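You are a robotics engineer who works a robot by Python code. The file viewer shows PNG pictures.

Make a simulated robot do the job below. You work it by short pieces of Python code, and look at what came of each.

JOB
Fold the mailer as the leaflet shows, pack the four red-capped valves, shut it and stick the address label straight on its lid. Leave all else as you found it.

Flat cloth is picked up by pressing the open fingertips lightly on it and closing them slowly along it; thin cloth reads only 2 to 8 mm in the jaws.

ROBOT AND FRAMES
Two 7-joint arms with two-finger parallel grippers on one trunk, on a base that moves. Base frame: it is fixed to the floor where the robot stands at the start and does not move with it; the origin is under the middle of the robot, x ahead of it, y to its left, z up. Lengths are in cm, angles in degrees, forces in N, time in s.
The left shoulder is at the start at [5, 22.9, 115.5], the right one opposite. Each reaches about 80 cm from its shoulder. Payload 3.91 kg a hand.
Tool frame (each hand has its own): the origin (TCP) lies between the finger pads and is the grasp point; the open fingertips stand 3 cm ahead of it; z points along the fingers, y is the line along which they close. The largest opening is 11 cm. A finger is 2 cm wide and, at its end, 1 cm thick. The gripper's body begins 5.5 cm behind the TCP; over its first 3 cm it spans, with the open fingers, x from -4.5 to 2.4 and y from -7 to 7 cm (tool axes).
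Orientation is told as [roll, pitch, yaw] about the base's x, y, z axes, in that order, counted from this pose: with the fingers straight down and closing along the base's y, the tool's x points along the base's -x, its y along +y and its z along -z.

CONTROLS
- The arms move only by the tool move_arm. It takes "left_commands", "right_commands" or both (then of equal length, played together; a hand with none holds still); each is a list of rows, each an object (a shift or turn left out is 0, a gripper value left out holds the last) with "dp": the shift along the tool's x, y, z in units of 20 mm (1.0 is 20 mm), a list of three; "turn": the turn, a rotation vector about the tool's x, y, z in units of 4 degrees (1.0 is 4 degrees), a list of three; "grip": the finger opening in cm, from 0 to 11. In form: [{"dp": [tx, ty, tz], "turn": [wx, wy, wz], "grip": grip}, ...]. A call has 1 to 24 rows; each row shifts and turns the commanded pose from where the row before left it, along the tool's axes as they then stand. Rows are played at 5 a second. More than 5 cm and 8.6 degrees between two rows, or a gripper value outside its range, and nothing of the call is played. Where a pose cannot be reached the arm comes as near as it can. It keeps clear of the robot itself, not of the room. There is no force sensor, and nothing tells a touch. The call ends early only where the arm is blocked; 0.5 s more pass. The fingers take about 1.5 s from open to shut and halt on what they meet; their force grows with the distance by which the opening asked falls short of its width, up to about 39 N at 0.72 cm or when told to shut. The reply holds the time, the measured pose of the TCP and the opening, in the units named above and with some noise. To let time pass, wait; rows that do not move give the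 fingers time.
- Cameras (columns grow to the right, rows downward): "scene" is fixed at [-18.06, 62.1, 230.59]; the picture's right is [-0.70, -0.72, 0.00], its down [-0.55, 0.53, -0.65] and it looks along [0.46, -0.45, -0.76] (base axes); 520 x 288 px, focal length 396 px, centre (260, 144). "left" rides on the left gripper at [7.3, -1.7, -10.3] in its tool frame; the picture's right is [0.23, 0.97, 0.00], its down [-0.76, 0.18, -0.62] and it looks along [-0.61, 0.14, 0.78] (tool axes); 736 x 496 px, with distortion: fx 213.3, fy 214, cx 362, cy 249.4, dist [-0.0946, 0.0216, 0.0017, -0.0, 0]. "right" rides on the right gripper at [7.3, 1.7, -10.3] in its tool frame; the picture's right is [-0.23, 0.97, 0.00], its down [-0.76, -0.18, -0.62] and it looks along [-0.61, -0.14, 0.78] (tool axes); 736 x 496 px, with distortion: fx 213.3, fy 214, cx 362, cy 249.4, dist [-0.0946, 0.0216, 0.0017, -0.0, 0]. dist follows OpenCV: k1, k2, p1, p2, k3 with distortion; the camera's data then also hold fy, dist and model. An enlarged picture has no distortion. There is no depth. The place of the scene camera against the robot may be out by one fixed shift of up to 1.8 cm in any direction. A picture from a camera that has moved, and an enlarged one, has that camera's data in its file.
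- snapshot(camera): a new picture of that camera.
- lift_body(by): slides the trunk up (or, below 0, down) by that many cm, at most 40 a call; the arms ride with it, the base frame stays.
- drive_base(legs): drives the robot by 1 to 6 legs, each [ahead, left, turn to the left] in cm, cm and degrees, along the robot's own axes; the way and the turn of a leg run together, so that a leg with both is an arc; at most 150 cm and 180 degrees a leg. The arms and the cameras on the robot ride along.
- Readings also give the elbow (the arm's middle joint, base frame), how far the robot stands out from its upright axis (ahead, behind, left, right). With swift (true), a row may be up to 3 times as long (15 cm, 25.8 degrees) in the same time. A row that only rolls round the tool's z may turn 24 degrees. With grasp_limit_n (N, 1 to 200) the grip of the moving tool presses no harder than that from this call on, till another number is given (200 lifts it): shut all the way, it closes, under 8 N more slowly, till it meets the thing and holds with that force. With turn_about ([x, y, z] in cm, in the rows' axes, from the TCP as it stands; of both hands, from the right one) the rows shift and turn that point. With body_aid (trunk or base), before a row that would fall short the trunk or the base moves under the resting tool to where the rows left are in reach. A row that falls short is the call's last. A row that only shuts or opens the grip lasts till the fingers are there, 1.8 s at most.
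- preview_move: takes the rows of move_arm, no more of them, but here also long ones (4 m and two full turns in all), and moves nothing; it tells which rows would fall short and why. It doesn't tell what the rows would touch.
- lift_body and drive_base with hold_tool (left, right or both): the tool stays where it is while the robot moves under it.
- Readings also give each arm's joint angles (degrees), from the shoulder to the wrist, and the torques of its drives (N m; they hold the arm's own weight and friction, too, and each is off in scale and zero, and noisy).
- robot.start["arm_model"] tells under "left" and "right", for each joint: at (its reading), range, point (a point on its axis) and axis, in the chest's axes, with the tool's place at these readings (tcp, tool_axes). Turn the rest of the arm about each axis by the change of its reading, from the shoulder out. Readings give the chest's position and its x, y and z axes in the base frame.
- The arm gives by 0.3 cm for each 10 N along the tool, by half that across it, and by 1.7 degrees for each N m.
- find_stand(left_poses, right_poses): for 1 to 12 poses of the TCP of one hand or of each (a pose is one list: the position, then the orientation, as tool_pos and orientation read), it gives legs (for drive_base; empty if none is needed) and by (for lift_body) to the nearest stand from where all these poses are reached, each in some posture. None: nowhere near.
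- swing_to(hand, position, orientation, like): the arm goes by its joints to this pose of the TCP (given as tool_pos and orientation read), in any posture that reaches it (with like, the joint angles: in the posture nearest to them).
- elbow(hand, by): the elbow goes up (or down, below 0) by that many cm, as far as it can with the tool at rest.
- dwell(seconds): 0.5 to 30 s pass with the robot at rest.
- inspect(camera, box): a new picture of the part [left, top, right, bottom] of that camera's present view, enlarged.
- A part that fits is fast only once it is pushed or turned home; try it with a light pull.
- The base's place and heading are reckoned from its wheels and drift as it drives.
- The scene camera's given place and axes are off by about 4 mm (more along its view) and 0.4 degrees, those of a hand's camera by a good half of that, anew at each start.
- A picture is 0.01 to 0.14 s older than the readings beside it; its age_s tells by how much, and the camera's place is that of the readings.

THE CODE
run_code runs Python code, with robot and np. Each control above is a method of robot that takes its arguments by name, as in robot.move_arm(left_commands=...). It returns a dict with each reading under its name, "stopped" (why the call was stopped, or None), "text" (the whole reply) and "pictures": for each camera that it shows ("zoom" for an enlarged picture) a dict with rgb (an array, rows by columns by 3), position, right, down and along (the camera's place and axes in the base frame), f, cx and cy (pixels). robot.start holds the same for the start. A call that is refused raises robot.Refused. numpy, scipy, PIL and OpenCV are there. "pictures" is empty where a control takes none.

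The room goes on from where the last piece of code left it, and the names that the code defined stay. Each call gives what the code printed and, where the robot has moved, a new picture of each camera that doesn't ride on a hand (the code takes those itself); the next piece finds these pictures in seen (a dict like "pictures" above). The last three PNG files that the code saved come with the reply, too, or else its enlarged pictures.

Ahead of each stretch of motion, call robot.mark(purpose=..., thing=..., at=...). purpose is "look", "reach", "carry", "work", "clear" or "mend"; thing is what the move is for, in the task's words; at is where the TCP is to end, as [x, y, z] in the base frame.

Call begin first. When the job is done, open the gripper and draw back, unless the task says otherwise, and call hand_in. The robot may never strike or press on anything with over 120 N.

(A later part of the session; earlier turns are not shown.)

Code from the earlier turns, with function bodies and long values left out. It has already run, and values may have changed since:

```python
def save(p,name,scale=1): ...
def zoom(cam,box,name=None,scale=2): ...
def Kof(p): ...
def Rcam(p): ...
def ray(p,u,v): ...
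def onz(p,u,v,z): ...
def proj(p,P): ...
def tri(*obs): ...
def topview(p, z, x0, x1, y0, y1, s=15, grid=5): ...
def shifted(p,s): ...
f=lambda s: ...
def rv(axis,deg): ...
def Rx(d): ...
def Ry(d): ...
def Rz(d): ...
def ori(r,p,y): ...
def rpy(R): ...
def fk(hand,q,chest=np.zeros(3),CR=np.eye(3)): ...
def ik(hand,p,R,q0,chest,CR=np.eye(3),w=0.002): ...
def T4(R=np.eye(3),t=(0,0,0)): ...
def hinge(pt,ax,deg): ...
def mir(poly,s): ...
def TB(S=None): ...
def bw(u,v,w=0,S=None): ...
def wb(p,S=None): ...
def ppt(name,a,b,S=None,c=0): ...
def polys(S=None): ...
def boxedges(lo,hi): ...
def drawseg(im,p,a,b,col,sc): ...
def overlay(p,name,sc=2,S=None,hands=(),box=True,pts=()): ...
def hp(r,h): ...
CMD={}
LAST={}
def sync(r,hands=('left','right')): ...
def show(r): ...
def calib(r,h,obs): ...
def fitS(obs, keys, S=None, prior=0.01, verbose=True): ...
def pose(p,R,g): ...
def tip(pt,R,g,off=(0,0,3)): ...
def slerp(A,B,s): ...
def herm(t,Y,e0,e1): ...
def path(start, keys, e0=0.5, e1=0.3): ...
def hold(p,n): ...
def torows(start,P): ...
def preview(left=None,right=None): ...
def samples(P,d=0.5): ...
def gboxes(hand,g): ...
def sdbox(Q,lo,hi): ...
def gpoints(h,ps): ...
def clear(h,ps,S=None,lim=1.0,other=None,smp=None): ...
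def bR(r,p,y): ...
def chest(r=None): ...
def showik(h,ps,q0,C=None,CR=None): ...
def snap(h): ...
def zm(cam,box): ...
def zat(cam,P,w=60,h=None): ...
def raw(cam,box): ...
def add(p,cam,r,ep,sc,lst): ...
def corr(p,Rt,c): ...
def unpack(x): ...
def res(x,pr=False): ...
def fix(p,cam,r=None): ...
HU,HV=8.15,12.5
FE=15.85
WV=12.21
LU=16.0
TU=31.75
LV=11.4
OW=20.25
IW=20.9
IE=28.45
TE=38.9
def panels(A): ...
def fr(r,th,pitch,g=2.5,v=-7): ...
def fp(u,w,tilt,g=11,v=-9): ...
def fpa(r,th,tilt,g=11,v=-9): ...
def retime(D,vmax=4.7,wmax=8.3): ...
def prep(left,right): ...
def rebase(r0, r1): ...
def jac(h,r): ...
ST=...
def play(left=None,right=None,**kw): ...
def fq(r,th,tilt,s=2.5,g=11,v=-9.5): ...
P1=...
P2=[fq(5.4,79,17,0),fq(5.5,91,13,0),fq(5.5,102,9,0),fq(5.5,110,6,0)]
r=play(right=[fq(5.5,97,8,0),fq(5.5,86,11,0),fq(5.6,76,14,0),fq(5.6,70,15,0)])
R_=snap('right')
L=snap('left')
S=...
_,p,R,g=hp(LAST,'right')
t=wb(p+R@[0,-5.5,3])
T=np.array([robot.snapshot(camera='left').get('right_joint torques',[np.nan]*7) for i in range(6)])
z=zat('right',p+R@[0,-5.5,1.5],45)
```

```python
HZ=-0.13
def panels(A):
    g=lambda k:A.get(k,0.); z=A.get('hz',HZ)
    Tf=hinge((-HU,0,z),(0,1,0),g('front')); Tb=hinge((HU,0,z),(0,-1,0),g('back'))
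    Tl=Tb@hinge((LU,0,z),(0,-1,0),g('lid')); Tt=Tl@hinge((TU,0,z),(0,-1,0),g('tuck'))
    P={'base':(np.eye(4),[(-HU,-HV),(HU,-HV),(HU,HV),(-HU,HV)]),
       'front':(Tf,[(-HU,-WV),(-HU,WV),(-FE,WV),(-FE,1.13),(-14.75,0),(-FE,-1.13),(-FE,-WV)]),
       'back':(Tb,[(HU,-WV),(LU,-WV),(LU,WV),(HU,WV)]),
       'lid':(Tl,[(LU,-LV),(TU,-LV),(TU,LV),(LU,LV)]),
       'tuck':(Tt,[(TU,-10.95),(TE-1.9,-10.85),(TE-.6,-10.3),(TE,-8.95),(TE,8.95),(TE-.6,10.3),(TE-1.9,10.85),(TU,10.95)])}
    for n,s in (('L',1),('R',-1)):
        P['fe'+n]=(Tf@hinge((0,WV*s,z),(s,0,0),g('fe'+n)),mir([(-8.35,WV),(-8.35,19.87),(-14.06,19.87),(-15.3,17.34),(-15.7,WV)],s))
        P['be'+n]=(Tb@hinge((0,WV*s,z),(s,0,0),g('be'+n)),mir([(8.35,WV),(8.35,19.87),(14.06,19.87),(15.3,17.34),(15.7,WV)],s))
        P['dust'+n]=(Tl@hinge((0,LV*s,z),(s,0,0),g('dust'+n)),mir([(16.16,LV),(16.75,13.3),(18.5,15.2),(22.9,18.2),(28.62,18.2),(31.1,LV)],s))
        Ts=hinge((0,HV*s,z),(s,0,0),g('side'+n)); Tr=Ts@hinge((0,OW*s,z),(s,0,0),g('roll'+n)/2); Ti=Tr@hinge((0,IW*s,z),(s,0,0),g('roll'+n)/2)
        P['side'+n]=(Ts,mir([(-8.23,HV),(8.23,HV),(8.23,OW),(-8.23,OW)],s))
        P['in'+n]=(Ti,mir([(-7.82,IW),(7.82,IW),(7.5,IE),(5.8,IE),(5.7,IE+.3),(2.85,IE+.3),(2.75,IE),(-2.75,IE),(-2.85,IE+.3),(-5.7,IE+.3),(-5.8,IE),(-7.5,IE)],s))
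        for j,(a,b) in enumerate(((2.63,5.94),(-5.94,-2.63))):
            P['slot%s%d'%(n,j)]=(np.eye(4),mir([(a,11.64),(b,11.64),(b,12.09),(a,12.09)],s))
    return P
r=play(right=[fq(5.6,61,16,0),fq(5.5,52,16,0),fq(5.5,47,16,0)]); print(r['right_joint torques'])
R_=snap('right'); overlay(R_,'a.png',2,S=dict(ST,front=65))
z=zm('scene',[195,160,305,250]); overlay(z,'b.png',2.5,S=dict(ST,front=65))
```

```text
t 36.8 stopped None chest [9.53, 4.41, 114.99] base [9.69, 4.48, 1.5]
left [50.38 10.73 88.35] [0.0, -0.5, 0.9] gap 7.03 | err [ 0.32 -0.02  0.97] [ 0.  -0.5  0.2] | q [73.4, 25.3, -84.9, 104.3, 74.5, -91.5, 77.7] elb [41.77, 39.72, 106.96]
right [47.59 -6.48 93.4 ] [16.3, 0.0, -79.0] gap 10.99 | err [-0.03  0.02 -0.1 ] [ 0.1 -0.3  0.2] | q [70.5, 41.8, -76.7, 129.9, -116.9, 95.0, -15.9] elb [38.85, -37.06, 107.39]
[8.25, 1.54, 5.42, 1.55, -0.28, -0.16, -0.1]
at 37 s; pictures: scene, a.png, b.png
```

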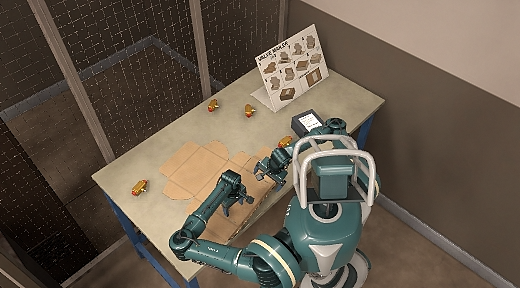

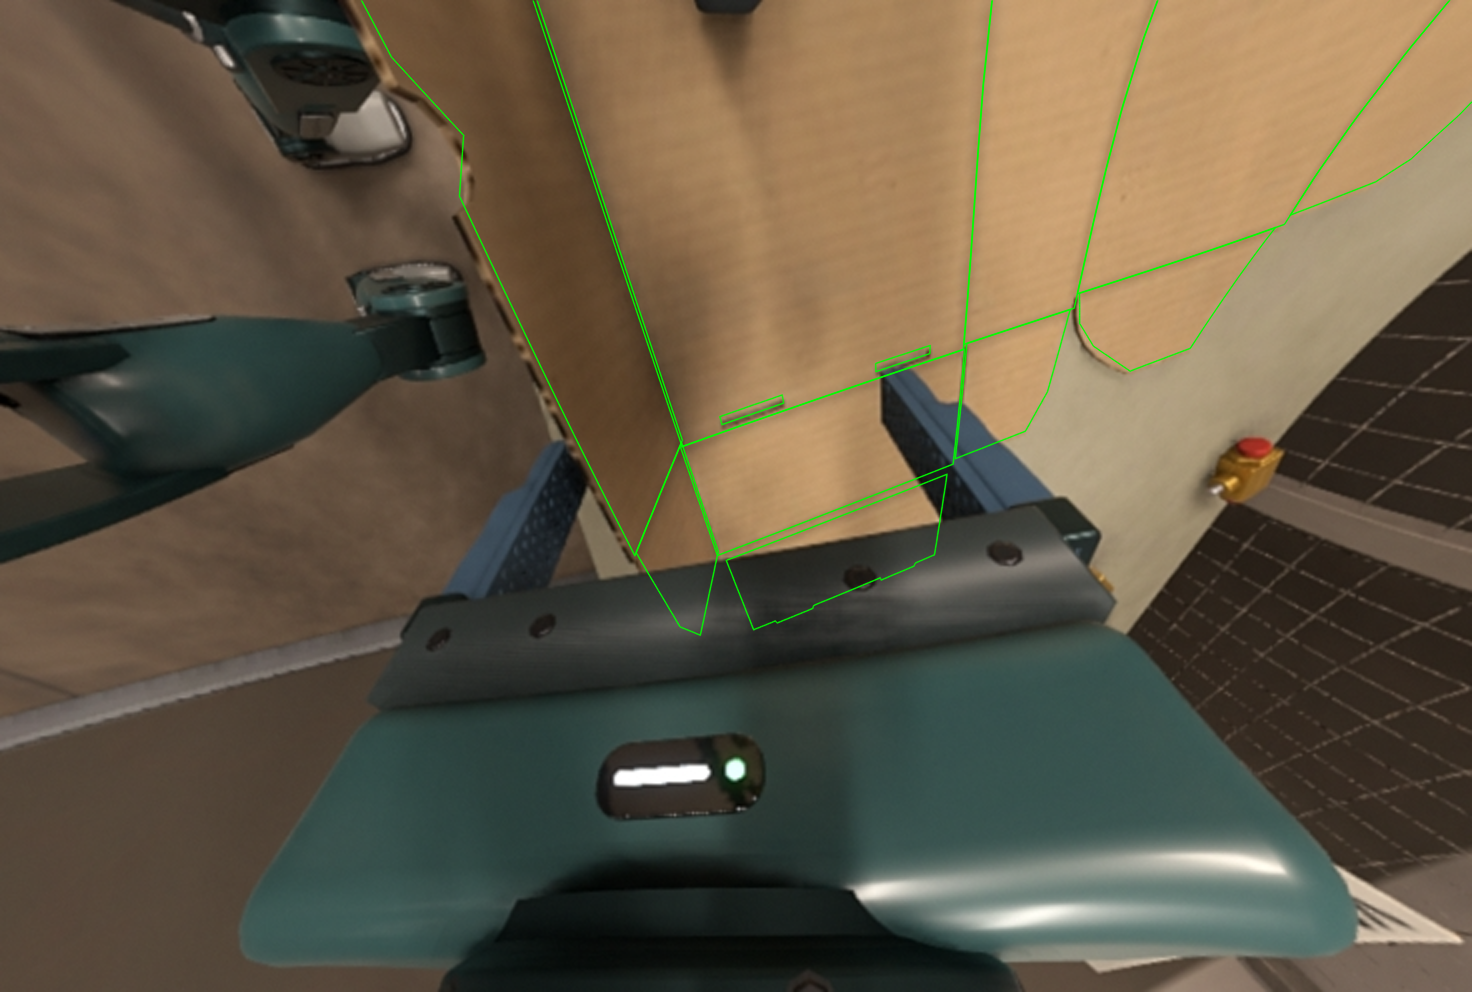

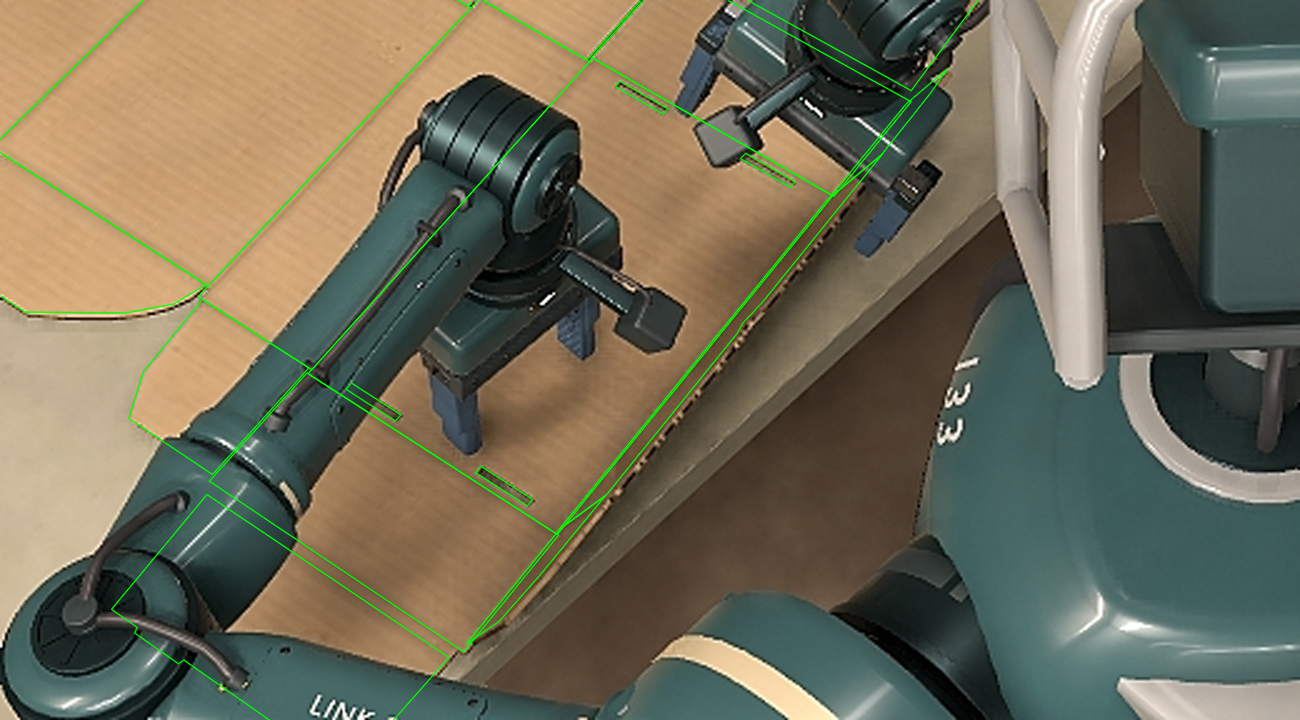

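```python
from scipy.optimize import minimize
def sag(h,wall,rest=63,rho=0.5,k=0.32):
    Ls=np.array([16.3,7.85,15.75,7.15])/100; ms=np.array([917,294,509,155])*1e-4*rho
    def shape(a):
        z=h/100+np.r_[0,np.cumsum(Ls*np.sin(a))]; return z
    def E(a):
        z=shape(a); e=9.81*np.sum(ms*(z[:-1]+z[1:])/2)
        e+=0.5*k*(np.radians(wall-rest)+a[0])**2+0.5*k*np.sum(np.diff(a)**2*[1,.93,.9])
        return (e+1e4*np.sum(np.minimum(z,0)**2))*100
    a=minimize(E,np.zeros(4)).x; return np.degrees(a).round(1),(shape(a)*100).round(1)
for h,w in ((6,63),(9,63),(9,55),(12,63),(6,50)):
    print(h,w,sag(h,w),sag(h,w,rho=0.65)[1])
ST['front']=63
S=fitS([(R_,2,'front',-FE,1.13,386,84),(R_,2,'front',-FE,-1.13,462,217),(z,2.5,'front',-FE,WV,608,505)],['front'])
def fw(th,r,v,g,dz=0,dt=0):
    t=np.radians(th); return pose(bw(-HU-r*np.cos(t),v,-0.13+r*np.sin(t)+dz),Rz(ST['yaw'])@Ry(-(90-th+dt))@ori(0,0,-90),g)
def rod(s,u,v,w,tilt=68,yaw=0,g=0): return tip(bw(u,v,w),Rz(ST['yaw']+yaw)@Rx(-s*tilt)@ori(0,0,90*s),g)
for ps in (fw(63,6,-3.5,0),fw(63,6,-3.5,0,9,6)): showik('right',ps,LAST['right_joint angles'])
for ps in (rod(1,19.5,22,1.3),rod(1,19.5,12,1.3),rod(1,9.3,12,11.5),rod(1,1.7,12,9.5)): showik('left',ps,[60,20,-60,60,70,-90,30])
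```

```text
6 63 (array([-11. ,  -9.2,  -5. ,  -2. ]), array([ 6. ,  2.9,  1.6,  0.3, -0. ])) [ 6.   2.4  1.  -0.  -0. ]
9 63 (array([-13.1, -12.8,  -9.7,  -7.2]), array([ 9. ,  5.3,  3.6,  0.9, -0. ])) [ 9.   4.8  2.9  0.6 -0. ]
9 55 (array([ -9.9, -12.5, -11.9, -10.1]), array([ 9. ,  6.2,  4.5,  1.3, -0. ])) [ 9.   5.6  3.9  1.  -0. ]
12 63 (array([-15.3, -16.4, -14.6, -12.4]), array([12. ,  7.7,  5.5,  1.5, -0. ])) [12.   7.2  4.9  1.3 -0. ]
6 50 (array([-5.7, -8.8, -8.5, -6.8]), array([ 6. ,  4.4,  3.2,  0.8, -0. ])) [ 6.   3.8  2.5  0.5 -0. ]
{'front': 62.76} res [ -6. -21. -13. -16.   3.  -6.]
  q [  65.   31.  -86.  137. -139.  100.   -1.] err 0.00 elbow [ 40. -32. 103.]
  q [  75.   28.  -77.  142. -127.  109.    3.] err 0.18 elbow [ 43. -31. 108.]
  q [ 49.  32. -28.  41. 110. -87.  86.] err 0.00 elbow [35. 43. 99.]
  q [ 48.  24. -30.  48. 106. -77.  94.] err 0.00 elbow [36. 40. 97.]
  q [ 37.  42. -29.  94. 109. -67. 121.] err 0.00 elbow [29. 48. 97.]
  q [ 22.  49. -26. 111. 108. -59. 124.] err 0.00 elbow [23. 51. 96.]
at 37 s; pictures: none, as the robot has not moved
```

```python
def ging(P,g0,g1,i0,i1):
    return [pose(p,R,g0+(g1-g0)*np.clip((i+1-i0)/(i1-i0),0,1)) for i,(p,R,g) in enumerate(P)]
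a=CMD['left']
up=pose(a[0]+[0.5,0.6,3.0],a[1],7)
pre=rod(1,19.5,19.5,1.6)
midp=pose(bw(8,18,8.5),slerp(a[1],pre[1],0.5),3)
PL=ging(path(a,[(up,3),(midp,7),(pre,9)],e1=0.2),7,0,3,12)
G=fw(63,6,0.5,2.5)
PR=hold(CMD['right'],2)+ging(path(CMD['right'],[(fw(63,7.0,-7,6),4),(G,8)]),11,2.5,2,12)+hold(fw(63,6,0.5,0),4)
preview(PL,PR)
smp=samples(polys())
for i in range(0,19,2): print(i,'L',clear('left',PL[i],smp=smp,other=PR[min(i,len(PR)-1)]),'| R',clear('right',PR[min(i,len(PR)-1)],smp=smp))
```

```text
preview(20): every row is in reach
0 L base[f+:-0.1 f-:-0.1] sideL[f+:0.8] table:0.23 | R 
2 L  | R 
4 L  | R 
6 L  | R 
8 L  | R 
10 L  | R 
12 L  | R 
14 L  | R front[f+:-0.1 F+:-0.1 F-:0.1]
16 L  | R front[f+:-0.1 F+:-0.1 F-:0.1]
18 L table:0.89 | R front[f+:-0.1 F+:-0.1 F-:0.1]
at 37 s; pictures: scene
```

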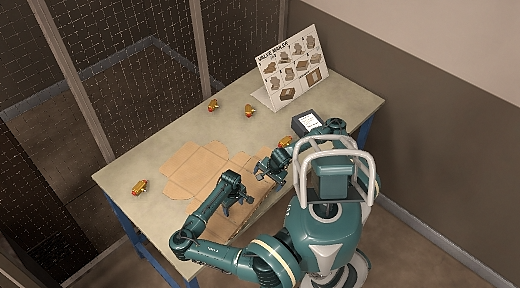

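```python
robot.mark(purpose='reach',thing='mailer front wall',at=G[0].round(1).tolist())
r=play(PL,PR)
L=snap('left'); overlay(L,'a.png',2)
z=zm('scene',[140,130,300,255]); overlay(z,'b.png',2.5)
```

```text
t 41.2 stopped None chest [9.68, 4.45, 115.09] base [9.69, 4.48, 1.5]
left [68.23 29.85 87.84] [0.8, 68.5, 101.5] gap 0.0 | err [ 0.13  0.07 -0.16] [-0.5  0.2 -0.1] | q [55.4, 36.8, -54.4, 43.8, 132.3, -76.3, 83.8] elb [35.49, 45.6, 101.33]
right [42.24  2.83 90.42] [27.0, -0.1, -79.2] gap 0.27 | err [-0.13  0.15 -0.08] [-0.1 -0.  -0. ] | q [70.3, 21.9, -91.8, 133.1, -136.6, 100.3, 7.2] elb [43.18, -27.13, 104.84]
at 41 s; pictures: scene, a.png, b.png
```

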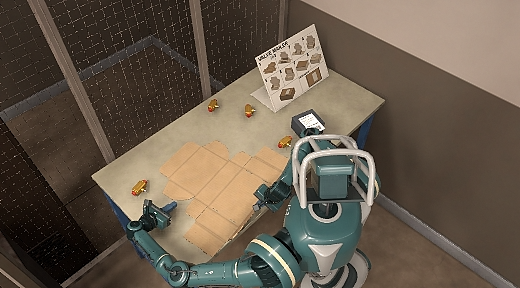

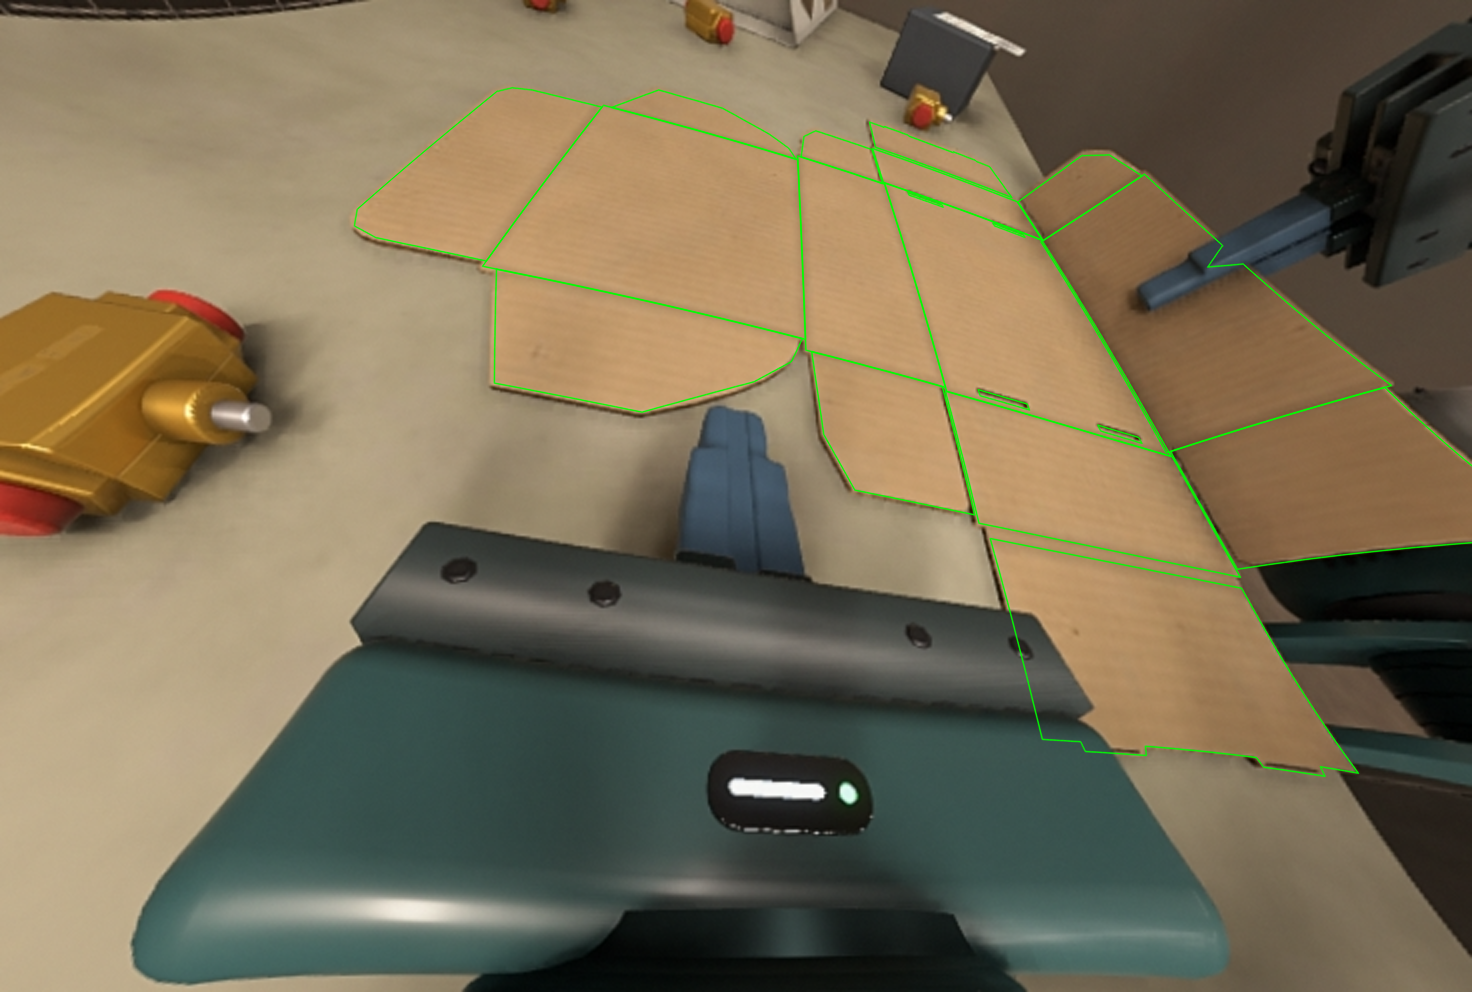

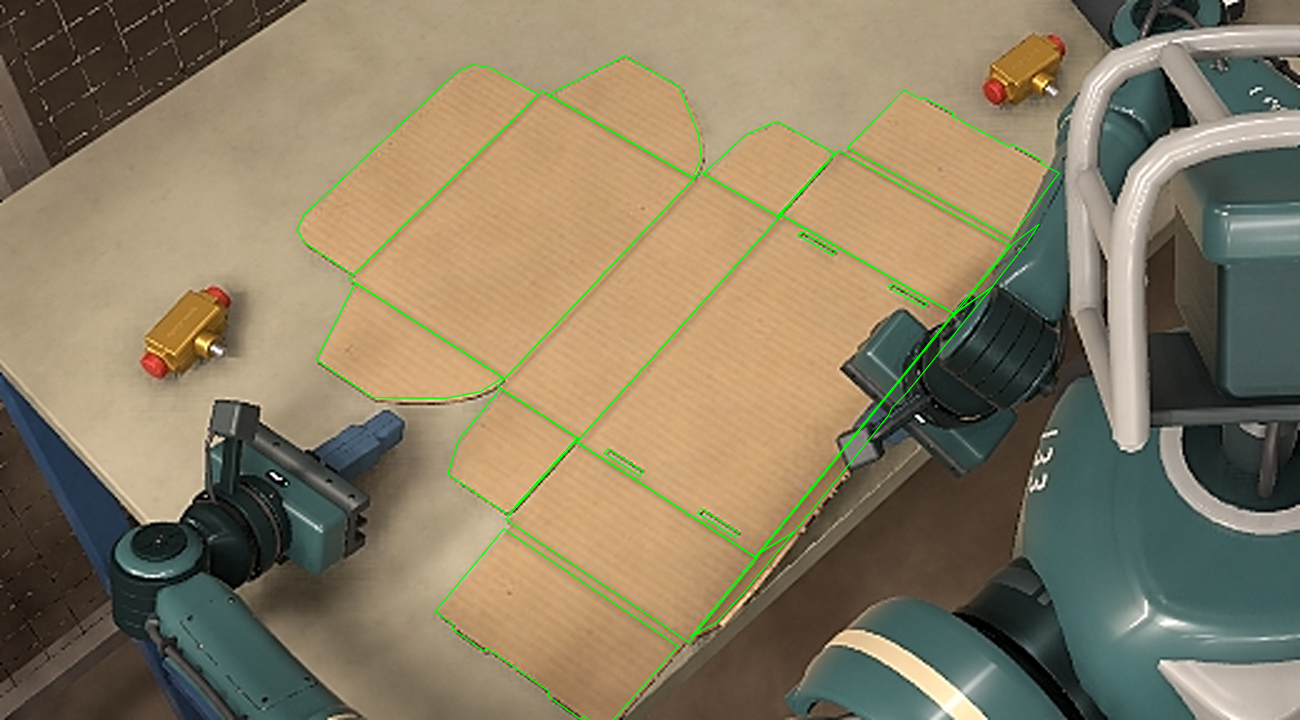

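```python
G0=list(CMD['right'])
Rb=Rz(ST['yaw'])
def rotb(R,ax,deg): return Rb@rv(ax,deg)@Rb.T@R
G1=pose(G0[0]+Rb@[1.2,0,10],rotb(G0[1],(0,1,0),-3),0)
PR=path(G0,[(G1,8)]); preview(right=PR)
robot.mark(purpose='carry',thing='mailer',at=G1[0].round(1).tolist())
r=play(right=PR)
L=snap('left'); save(L,'a.png',2)
z=zm('scene',[140,130,300,255]); overlay(z,'b.png',2.5)
```

```text
preview(8): every row is in reach
t 43.3 stopped None chest [9.58, 4.43, 114.99] base [9.69, 4.48, 1.5]
left [68.22 29.78 87.76] [0.5, 68.4, 101.3] gap 0.0 | err [ 0.12 -0.   -0.24] [-0.4  0.1 -0. ] | q [55.8, 37.2, -55.7, 44.3, 133.3, -75.9, 83.7] elb [35.32, 45.35, 101.59]
right [ 43.46   3.05 100.58] [30.0, -0.1, -78.9] gap 0.27 | err [-0.08  0.15  0.08] [-0.1 -0.   0.3] | q [90.9, 20.8, -86.0, 134.4, -115.6, 99.2, 11.0] elb [45.14, -26.67, 115.46]
at 43 s; pictures: scene, a.png, b.png
```

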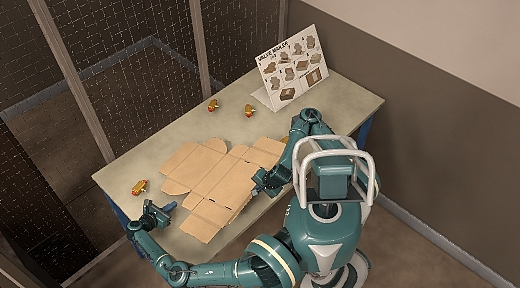

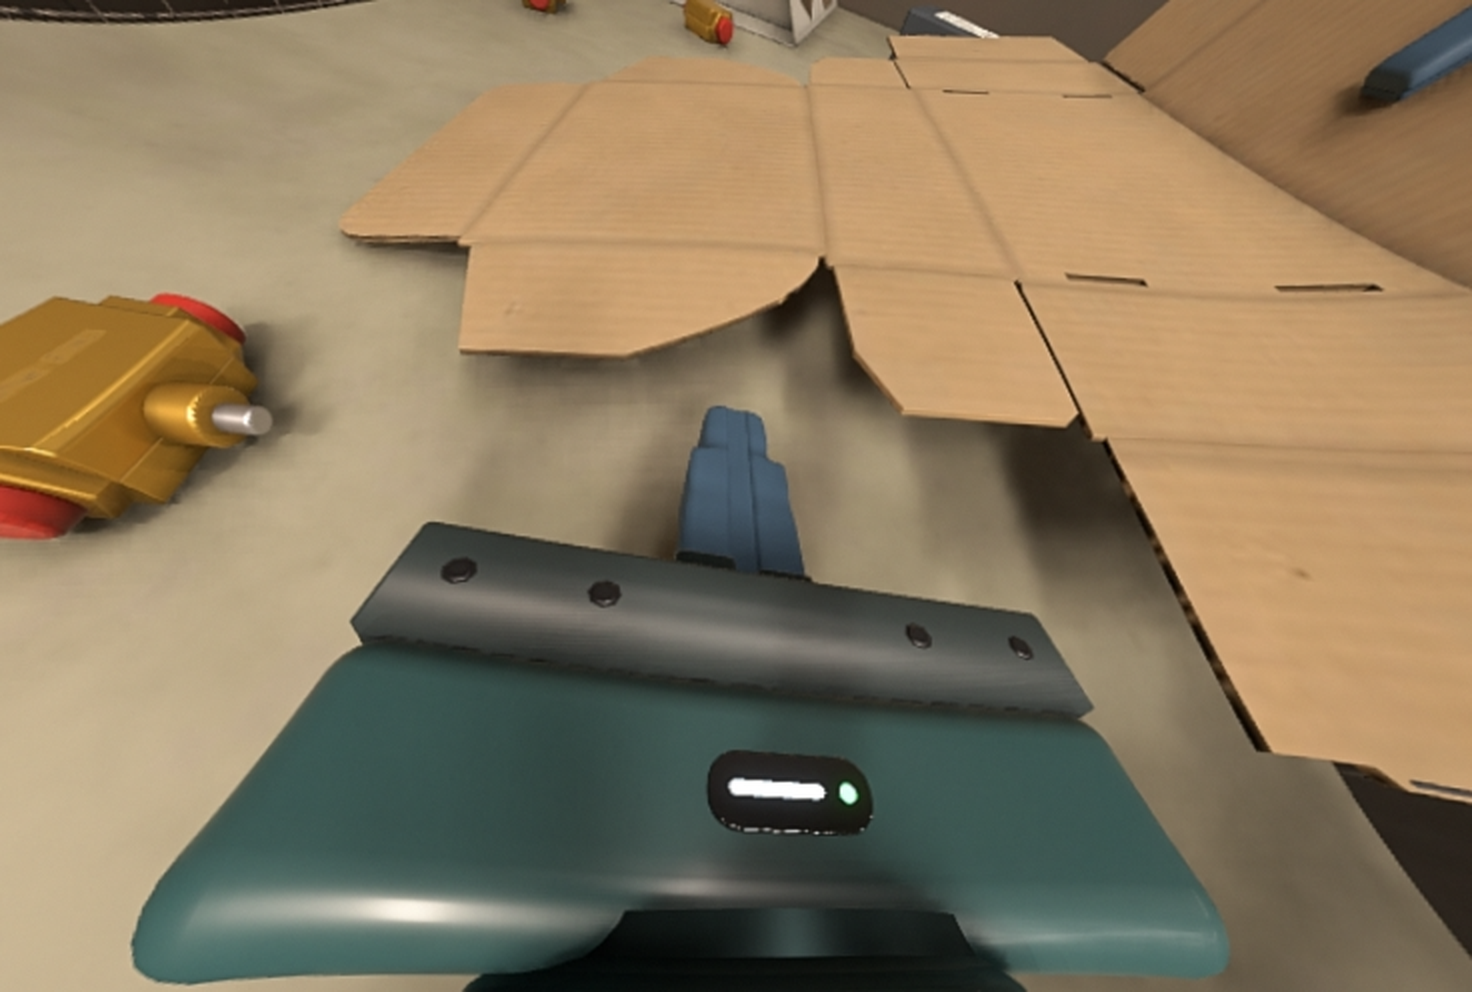

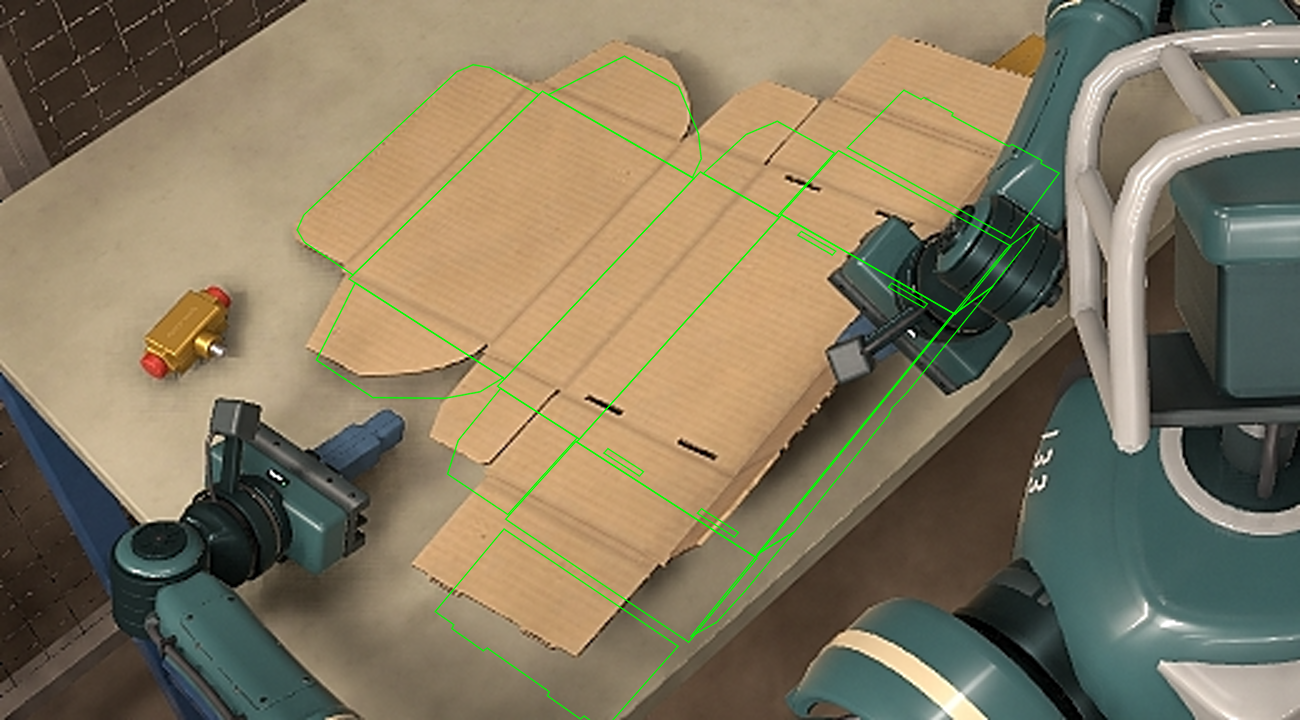

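```python
for n,a,b in [('dust root',(822,257),(487,345)),('d2',(630,354),(360,374)),('d1',(461,350),(307,348)),('ear e1',(856,354),(441,399)),('ear e2',(903,411),(430,436)),('inner back',(1265,750),(413,564))]:
    X,e=tri((L,a[0]/2,a[1]/2),(z,b[0]/2.5,b[1]/2.5)); print(n,wb(X).round(1),e)
_,p,R,g=hp(LAST,'left'); print(wb(p+R@[1,0,3]),wb(p+R@[-1,0,3]))
```

```text
dust root [16.8 11.6  4.2] [0.08, 0.08]
d2 [23.4 18.3  3. ] [0.02, 0.02]
d1 [29.1 18.4  1.7] [0.16, 0.16]
ear e1 [16.1 17.3  4.5] [0.19, 0.19]
ear e2 [14.8 19.9  4.7] [0.02, 0.02]
inner back [ 8.2 28.6  6.1] [0.07, 0.07]
[19.61519793 19.10058366  2.30544488] [19.60928701 19.83680904  0.44589191]
at 43 s; pictures: none, as the robot has not moved
```

```python
def holdt(u,v,tilt,press,g=11): return tip(bw(u,v,-press),bR(0,-tilt,0),g,off=(1,0,3))
def rodarc(th,r=11.3,v=11.7,flex=0):
    t=np.radians(th); o=1.35
    return rod(1,HU+r*np.cos(t)+o*np.sin(t),v,-0.13+r*np.sin(t)-o*np.cos(t))
for u,tl in ((0,45),(0,50),(-1,45),(-1,50),(1,50),(1,55)):
    H=holdt(u,-1,tl,0)
    print(u,tl,[clear('right',H,dict(ST,front=63,back=b,lid=l),lim=2.5).replace('base','b') for b,l in ((128,15),(135,15))])
H=holdt(0,-1,50,0)
for th in (20,45,70,90,110,135): print(th,clear('left',rodarc(th),dict(ST,back=th-3,lid=10),other=H))
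showik('right',H,[70,21,-90,133,-136,100,-80])
```

```text
0 45 ['b[f+:-0.0 f-:-0.0 F+:2.4] front[stalk:1.5 wrist:1.6 cam:1.9] lid[ctl:-0.7 wrist:-0.7 body:1.3] tuck[wrist:-1.7] table:0.28', 'b[f+:-0.0 f-:-0.0 F+:2.4] front[stalk:1.5 wrist:1.6 cam:1.9] lid[wrist:-2.7 body:-0.9 ctl:-0.6] tuck[wrist:-4.0] table:0.28']
0 50 ['b[f+:-0.0 f-:0.0 F-:2.2] front[body:0.8 wrist:1.3 stalk:1.3] lid[ctl:0.4 wrist:0.8] tuck[wrist:0.4 ctl:2.1] table:0.28', 'b[f+:-0.0 f-:0.0 F-:2.2] front[body:0.8 wrist:1.3 stalk:1.3] lid[wrist:-2.0 ctl:-1.2 body:-0.0] tuck[wrist:-3.1 ctl:2.0 body:2.5] table:0.28']
-1 45 ['b[f+:0.0 f-:0.0 F+:2.4] front[body:1.2 wrist:2.3 stalk:2.3] lid[ctl:-0.2 wrist:0.0 body:1.9] tuck[wrist:-1.0 ctl:1.8] table:0.28', 'b[f+:0.0 f-:0.0 F+:2.4] front[body:1.2 wrist:2.3 stalk:2.3] lid[wrist:-2.0 ctl:-1.0 body:-0.5] tuck[wrist:-3.9 ctl:1.7 body:2.0] table:0.28']
-1 50 ['b[f+:0.0 f-:0.0 F+:2.2] front[body:0.2 wrist:2.1 stalk:2.1] lid[ctl:1.0 wrist:1.5] tuck[wrist:1.1 ctl:1.6] table:0.28', 'b[f+:0.0 f-:0.0 F+:2.2] front[body:0.2 wrist:2.1 stalk:2.1] lid[wrist:-1.4 ctl:-1.2 body:0.5] tuck[wrist:-2.6 ctl:1.2 body:1.7] table:0.28']
1 50 ['b[f+:0.0 f-:0.0 F-:2.2] front[wrist:0.5 stalk:0.5 body:1.5] lid[ctl:-0.2 wrist:0.2 body:1.9] tuck[wrist:-0.2] table:0.28', 'b[f+:0.0 f-:0.0 F-:2.2] front[wrist:0.5 stalk:0.5 body:1.5] lid[wrist:-2.7 ctl:-0.8 body:-0.4] tuck[wrist:-3.5] table:0.28']
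1 55 ['b[f+:0.0 f-:0.0 F-:1.9] front[body:0.2 wrist:0.3 stalk:0.5] lid[ctl:0.9 wrist:1.6] tuck[wrist:1.7] table:-0.04', 'b[f+:0.0 f-:0.0 F-:1.9] front[body:0.2 wrist:0.3 stalk:0.5] lid[ctl:-1.2 wrist:-1.1 body:0.7] tuck[wrist:-1.7 ctl:2.5] table:-0.04']
20 lid[f+:0.2 f-:0.6] dustL[F-:-0.7 F+:-0.7 f+:-0.5]
45 lid[f+:0.1 f-:0.9] dustL[F+:-0.7 F-:-0.5 f+:-0.4]
70 lid[f+:0.3] dustL[F+:-0.6 f+:0.0 body:0.5]
90 lid[f+:0.6] dustL[F+:0.0 f+:0.4 body:0.5]
110 lid[f+:0.6] dustL[f+:0.2 F+:0.3 body:0.5]
135 lid[f+:0.7] dustL[f+:0.2 f-:0.8 F+:0.8]
  q [  81.   22. -113.  123. -162.   84.  -72.] err 0.00 elbow [ 44. -27. 110.]
at 43 s; pictures: none, as the robot has not moved
```

```python
ins=rod(1,19.6,10.8,1.55)
PL=path(CMD['left'],[(ins,5)])
PR=hold(CMD['right'],4)+path(CMD['right'],[(pose(G0[0]+[0.1,0,0.1],G0[1],0),8)])
preview(PL,PR)
robot.mark(purpose='reach',thing='mailer lid',at=ins[0].round(1).tolist())
r=play(PL,PR)
L=snap('left'); overlay(L,'a.png',2)
z=zm('scene',[140,130,300,255]); overlay(z,'b.png',2.5)
```

```text
preview(12): every row is in reach
t 45.9 stopped None chest [9.59, 4.43, 115.0] base [9.69, 4.48, 1.5]
left [69.89 21.23 87.78] [0.4, 68.3, 101.1] gap 0.0 | err [ 0.05 -0.03 -0.17] [-0.3  0.1 -0.1] | q [55.9, 30.3, -56.4, 48.5, 129.1, -67.2, 89.5] elb [37.42, 42.07, 100.55]
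right [42.72  2.71 90.76] [28.0, 0.2, -81.0] gap 0.28 | err [0.25 0.03 0.16] [ 0.4 -1.  -1.8] | q [80.3, 20.7, -99.5, 133.0, -132.5, 94.4, 15.5] elb [44.77, -26.78, 109.92]
at 46 s; pictures: scene, a.png, b.png
```

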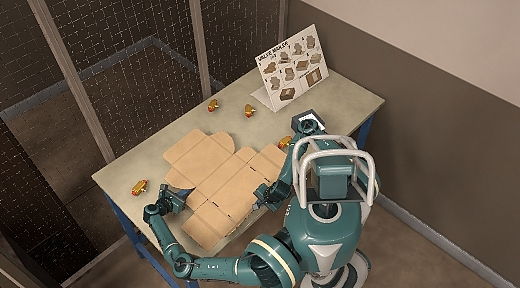

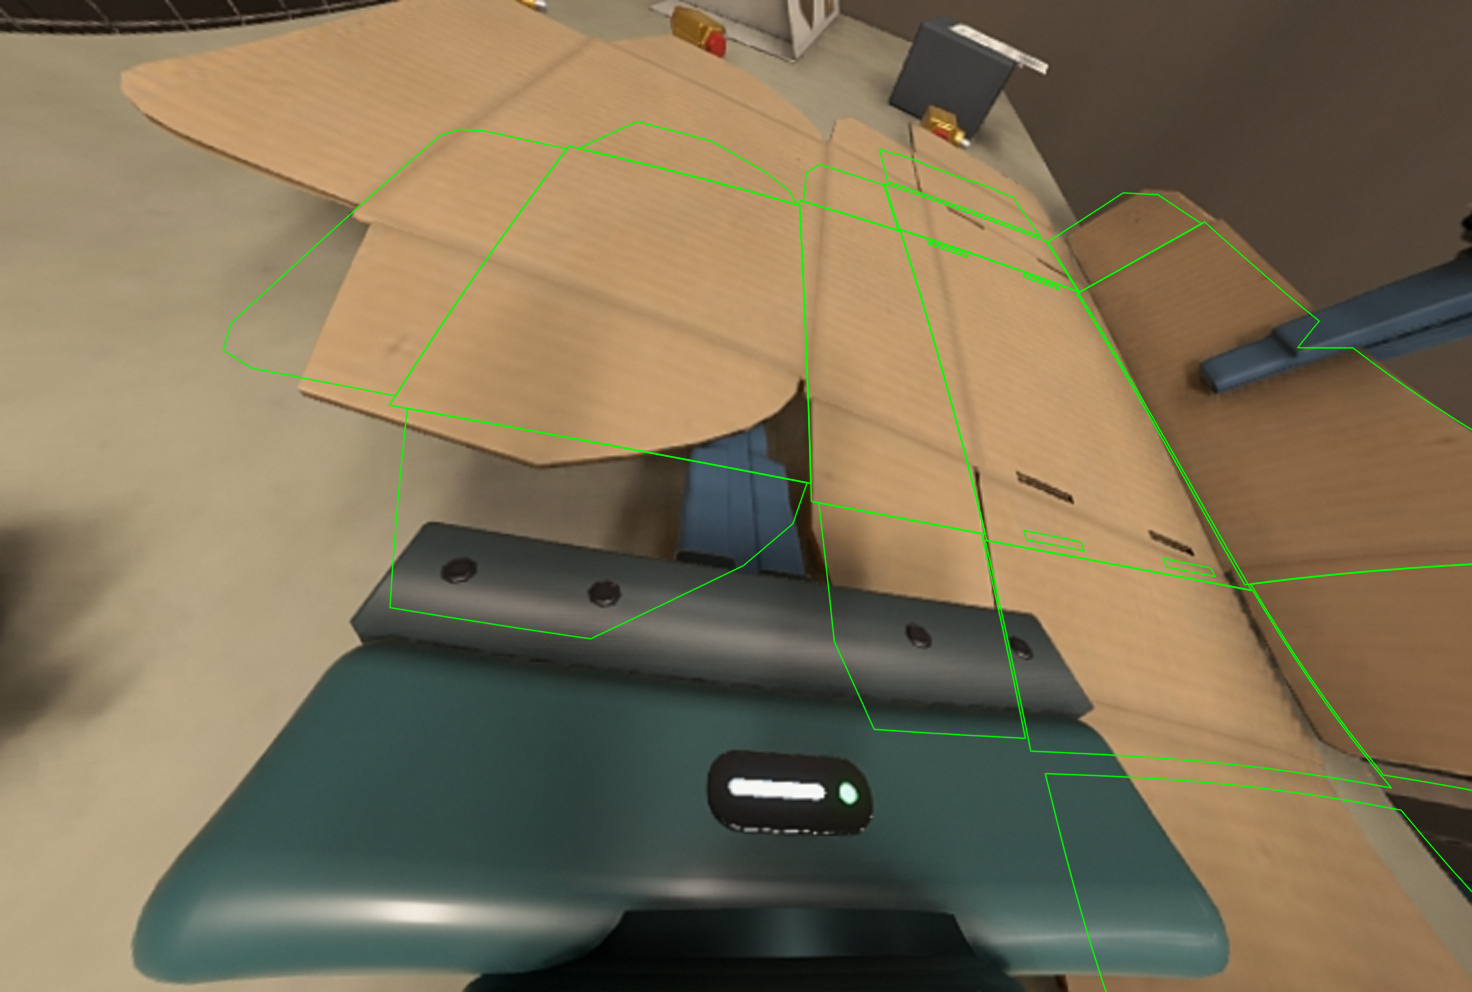

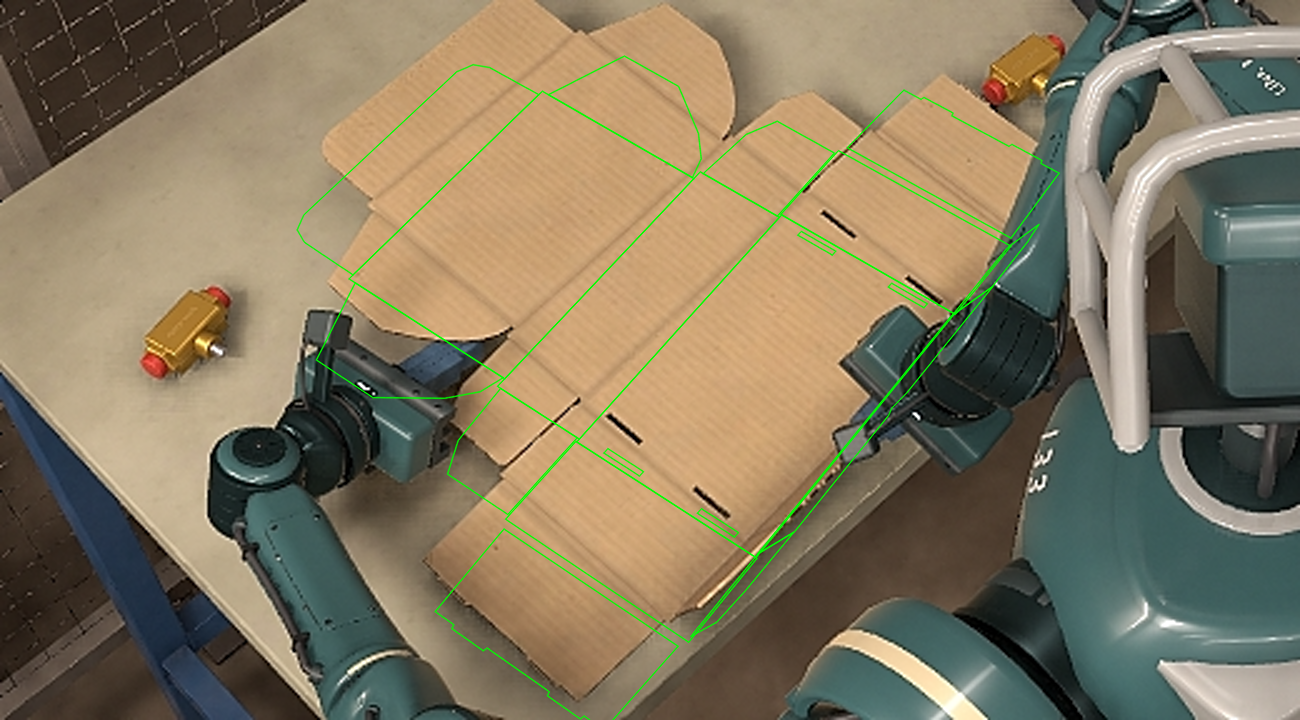

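```python
for n,a,b in [('dust root',(802,380),(511,329)),('d2',(540,463),(380,329)),('d1',(299,387),(331,283)),('lid corner',(353,213),(368,206)),('slot back',(1019,477),(610,416)),('slot front',(1191,550),(727,515)),('slot R back',(948,208),(823,212))]:
    X,e=tri((L,a[0]/2,a[1]/2),(z,b[0]/2.5,b[1]/2.5)); print(n,wb(X).round(1),e)
z2=zm('scene',[175,165,225,215]); overlay(z2,'a.png',2.5,box=False,hands=[hp(LAST,'left')])
print(LAST['left_joint torques'],LAST['right_joint torques'])
R_=snap('right'); overlay(R_,'b.png',2)
```

```text
dust root [17.3  8.8  2.5] [0.1, 0.1]
d2 [24.9 14.6  3.1] [0.07, 0.07]
d1 [29.4 14.8  5.3] [0.29, 0.29]
lid corner [32.6  7.6  4.6] [0.21, 0.21]
slot back [ 6.9 10.   1.4] [0.03, 0.03]
slot front [-4.5 11.   0.3] [0.05, 0.05]
slot R back [  5.  -13.7   1.8] [0.19, 0.19]
[16.75, 1.68, 5.83, 2.34, 1.21, 0.53, 0.01] [7.66, -2.18, 4.55, 3.35, 0.31, -0.65, -0.88]
at 46 s; pictures: a.png, b.png
```

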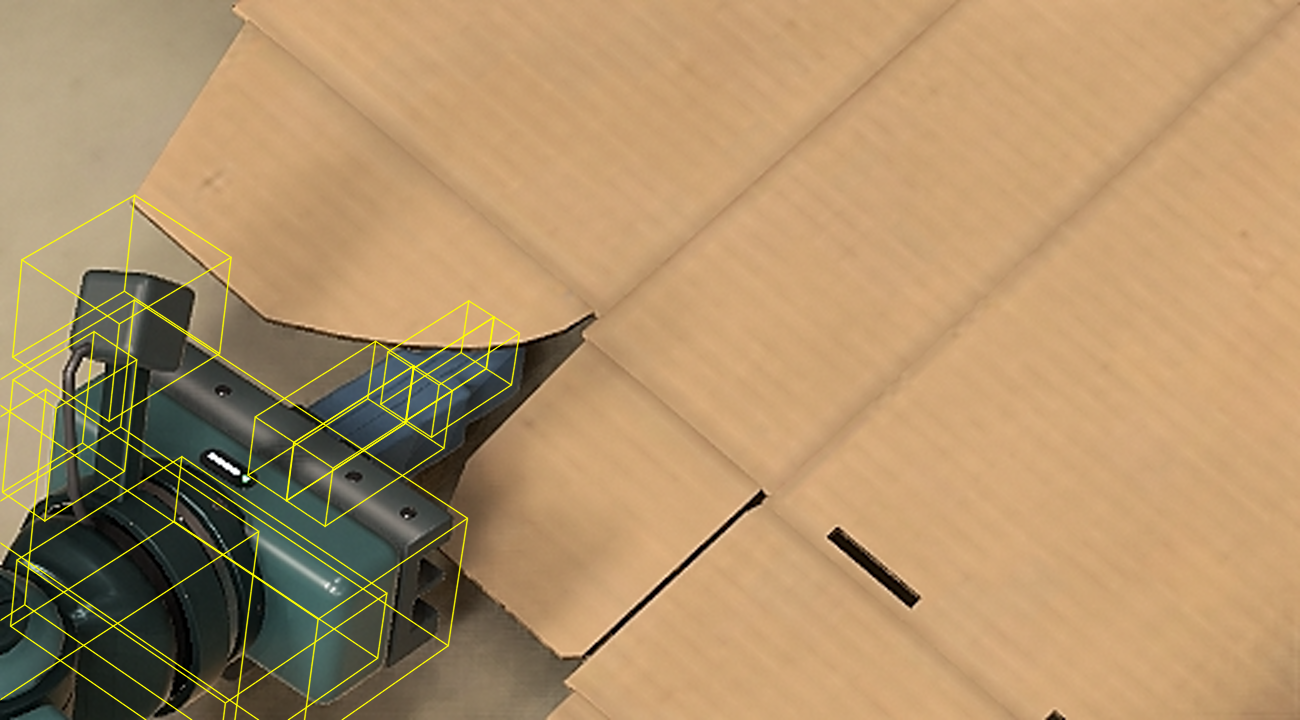

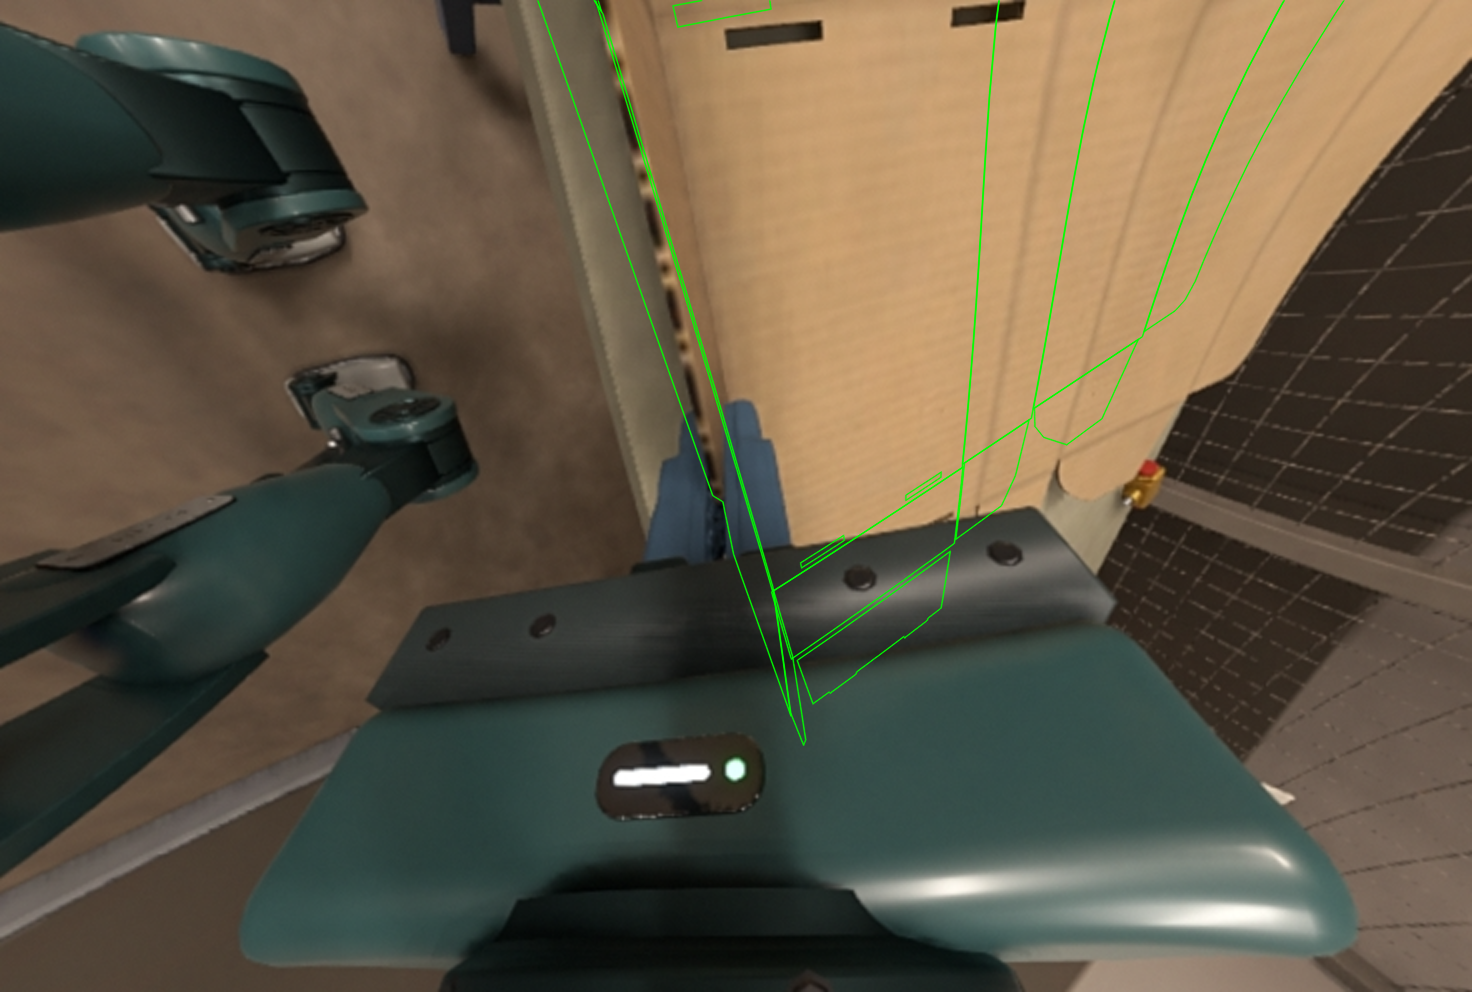

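```python
c=bw(0.17,-1.3); ST.update(x=c[0],y=c[1],yaw=ST['yaw']-5)
print(ST)
a=pose(CMD['right'][0],CMD['right'][1],4)
k1=pose(a[0]+a[1]@[0,0,-6.5],a[1],5)
H=holdt(-1,-1,50,0.65)
k3=holdt(-2.2,-1,48,-2.6)
k2=pose(bw(-8.5,-0.5,13.5),slerp(k1[1],k3[1],0.55),11)
PR=hold(a,2)+path(a,[(k1,4),(k2,6),(k3,6),(H,5)],e1=0.2)
preview(right=PR)
smp=samples(polys(dict(ST,front=60)))
for i in range(3,len(PR),2): print(i,clear('right',PR[i],smp=smp,lim=1.5,other=CMD['left']))
```

```text
{'x': np.float64(53.55145369822538), 'y': np.float64(2.9851683430211726), 'z': 85.28, 'yaw': 5.84, 'front': 63}
preview(24): every row is in reach
3 
5 
7 
9 
11 
13 
15 
17 
19 base[f+:0.9 f-:0.9] front[body:1.1] table:1.18
21 base[f-:-0.2 f+:-0.1] front[body:0.2] table:-0.09
at 46 s; pictures: scene
```

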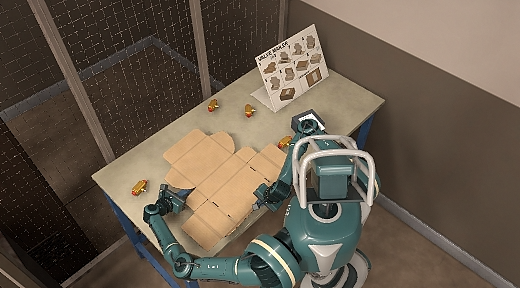

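```python
robot.mark(purpose='reach',thing='mailer base',at=H[0].round(1).tolist())
r=play(right=PR); print(r['left_joint torques'],r['right_joint torques'])
L=snap('left'); overlay(L,'a.png',2,S=dict(ST,back=15))
z=zm('scene',[140,120,300,245]); overlay(z,'b.png',2.5,S=dict(ST,back=15))
```

```text
t 51.7 stopped None chest [9.64, 4.47, 114.94] base [9.69, 4.48, 1.5]
left [69.82 21.2  87.85] [0.3, 68.3, 101.1] gap 0.0 | err [-0.02 -0.06 -0.1 ] [-0.3  0.1 -0. ] | q [56.5, 30.5, -57.8, 48.2, 130.2, -66.8, 89.1] elb [37.37, 42.48, 100.72]
right [51.02  1.9  87.95] [0.0, -50.9, 5.9] gap 10.98 | err [0.01 0.18 0.63] [ 0.1 -0.9  0.1] | q [95.8, 12.2, -128.0, 124.3, -154.5, 83.3, -51.8] elb [45.78, -22.56, 116.79]
[17.45, 2.16, 6.33, 3.02, 1.52, 0.15, 0.02] [4.07, -0.3, 0.43, 1.14, 1.15, -1.15, 0.13]
at 52 s; pictures: scene, a.png, b.png
```

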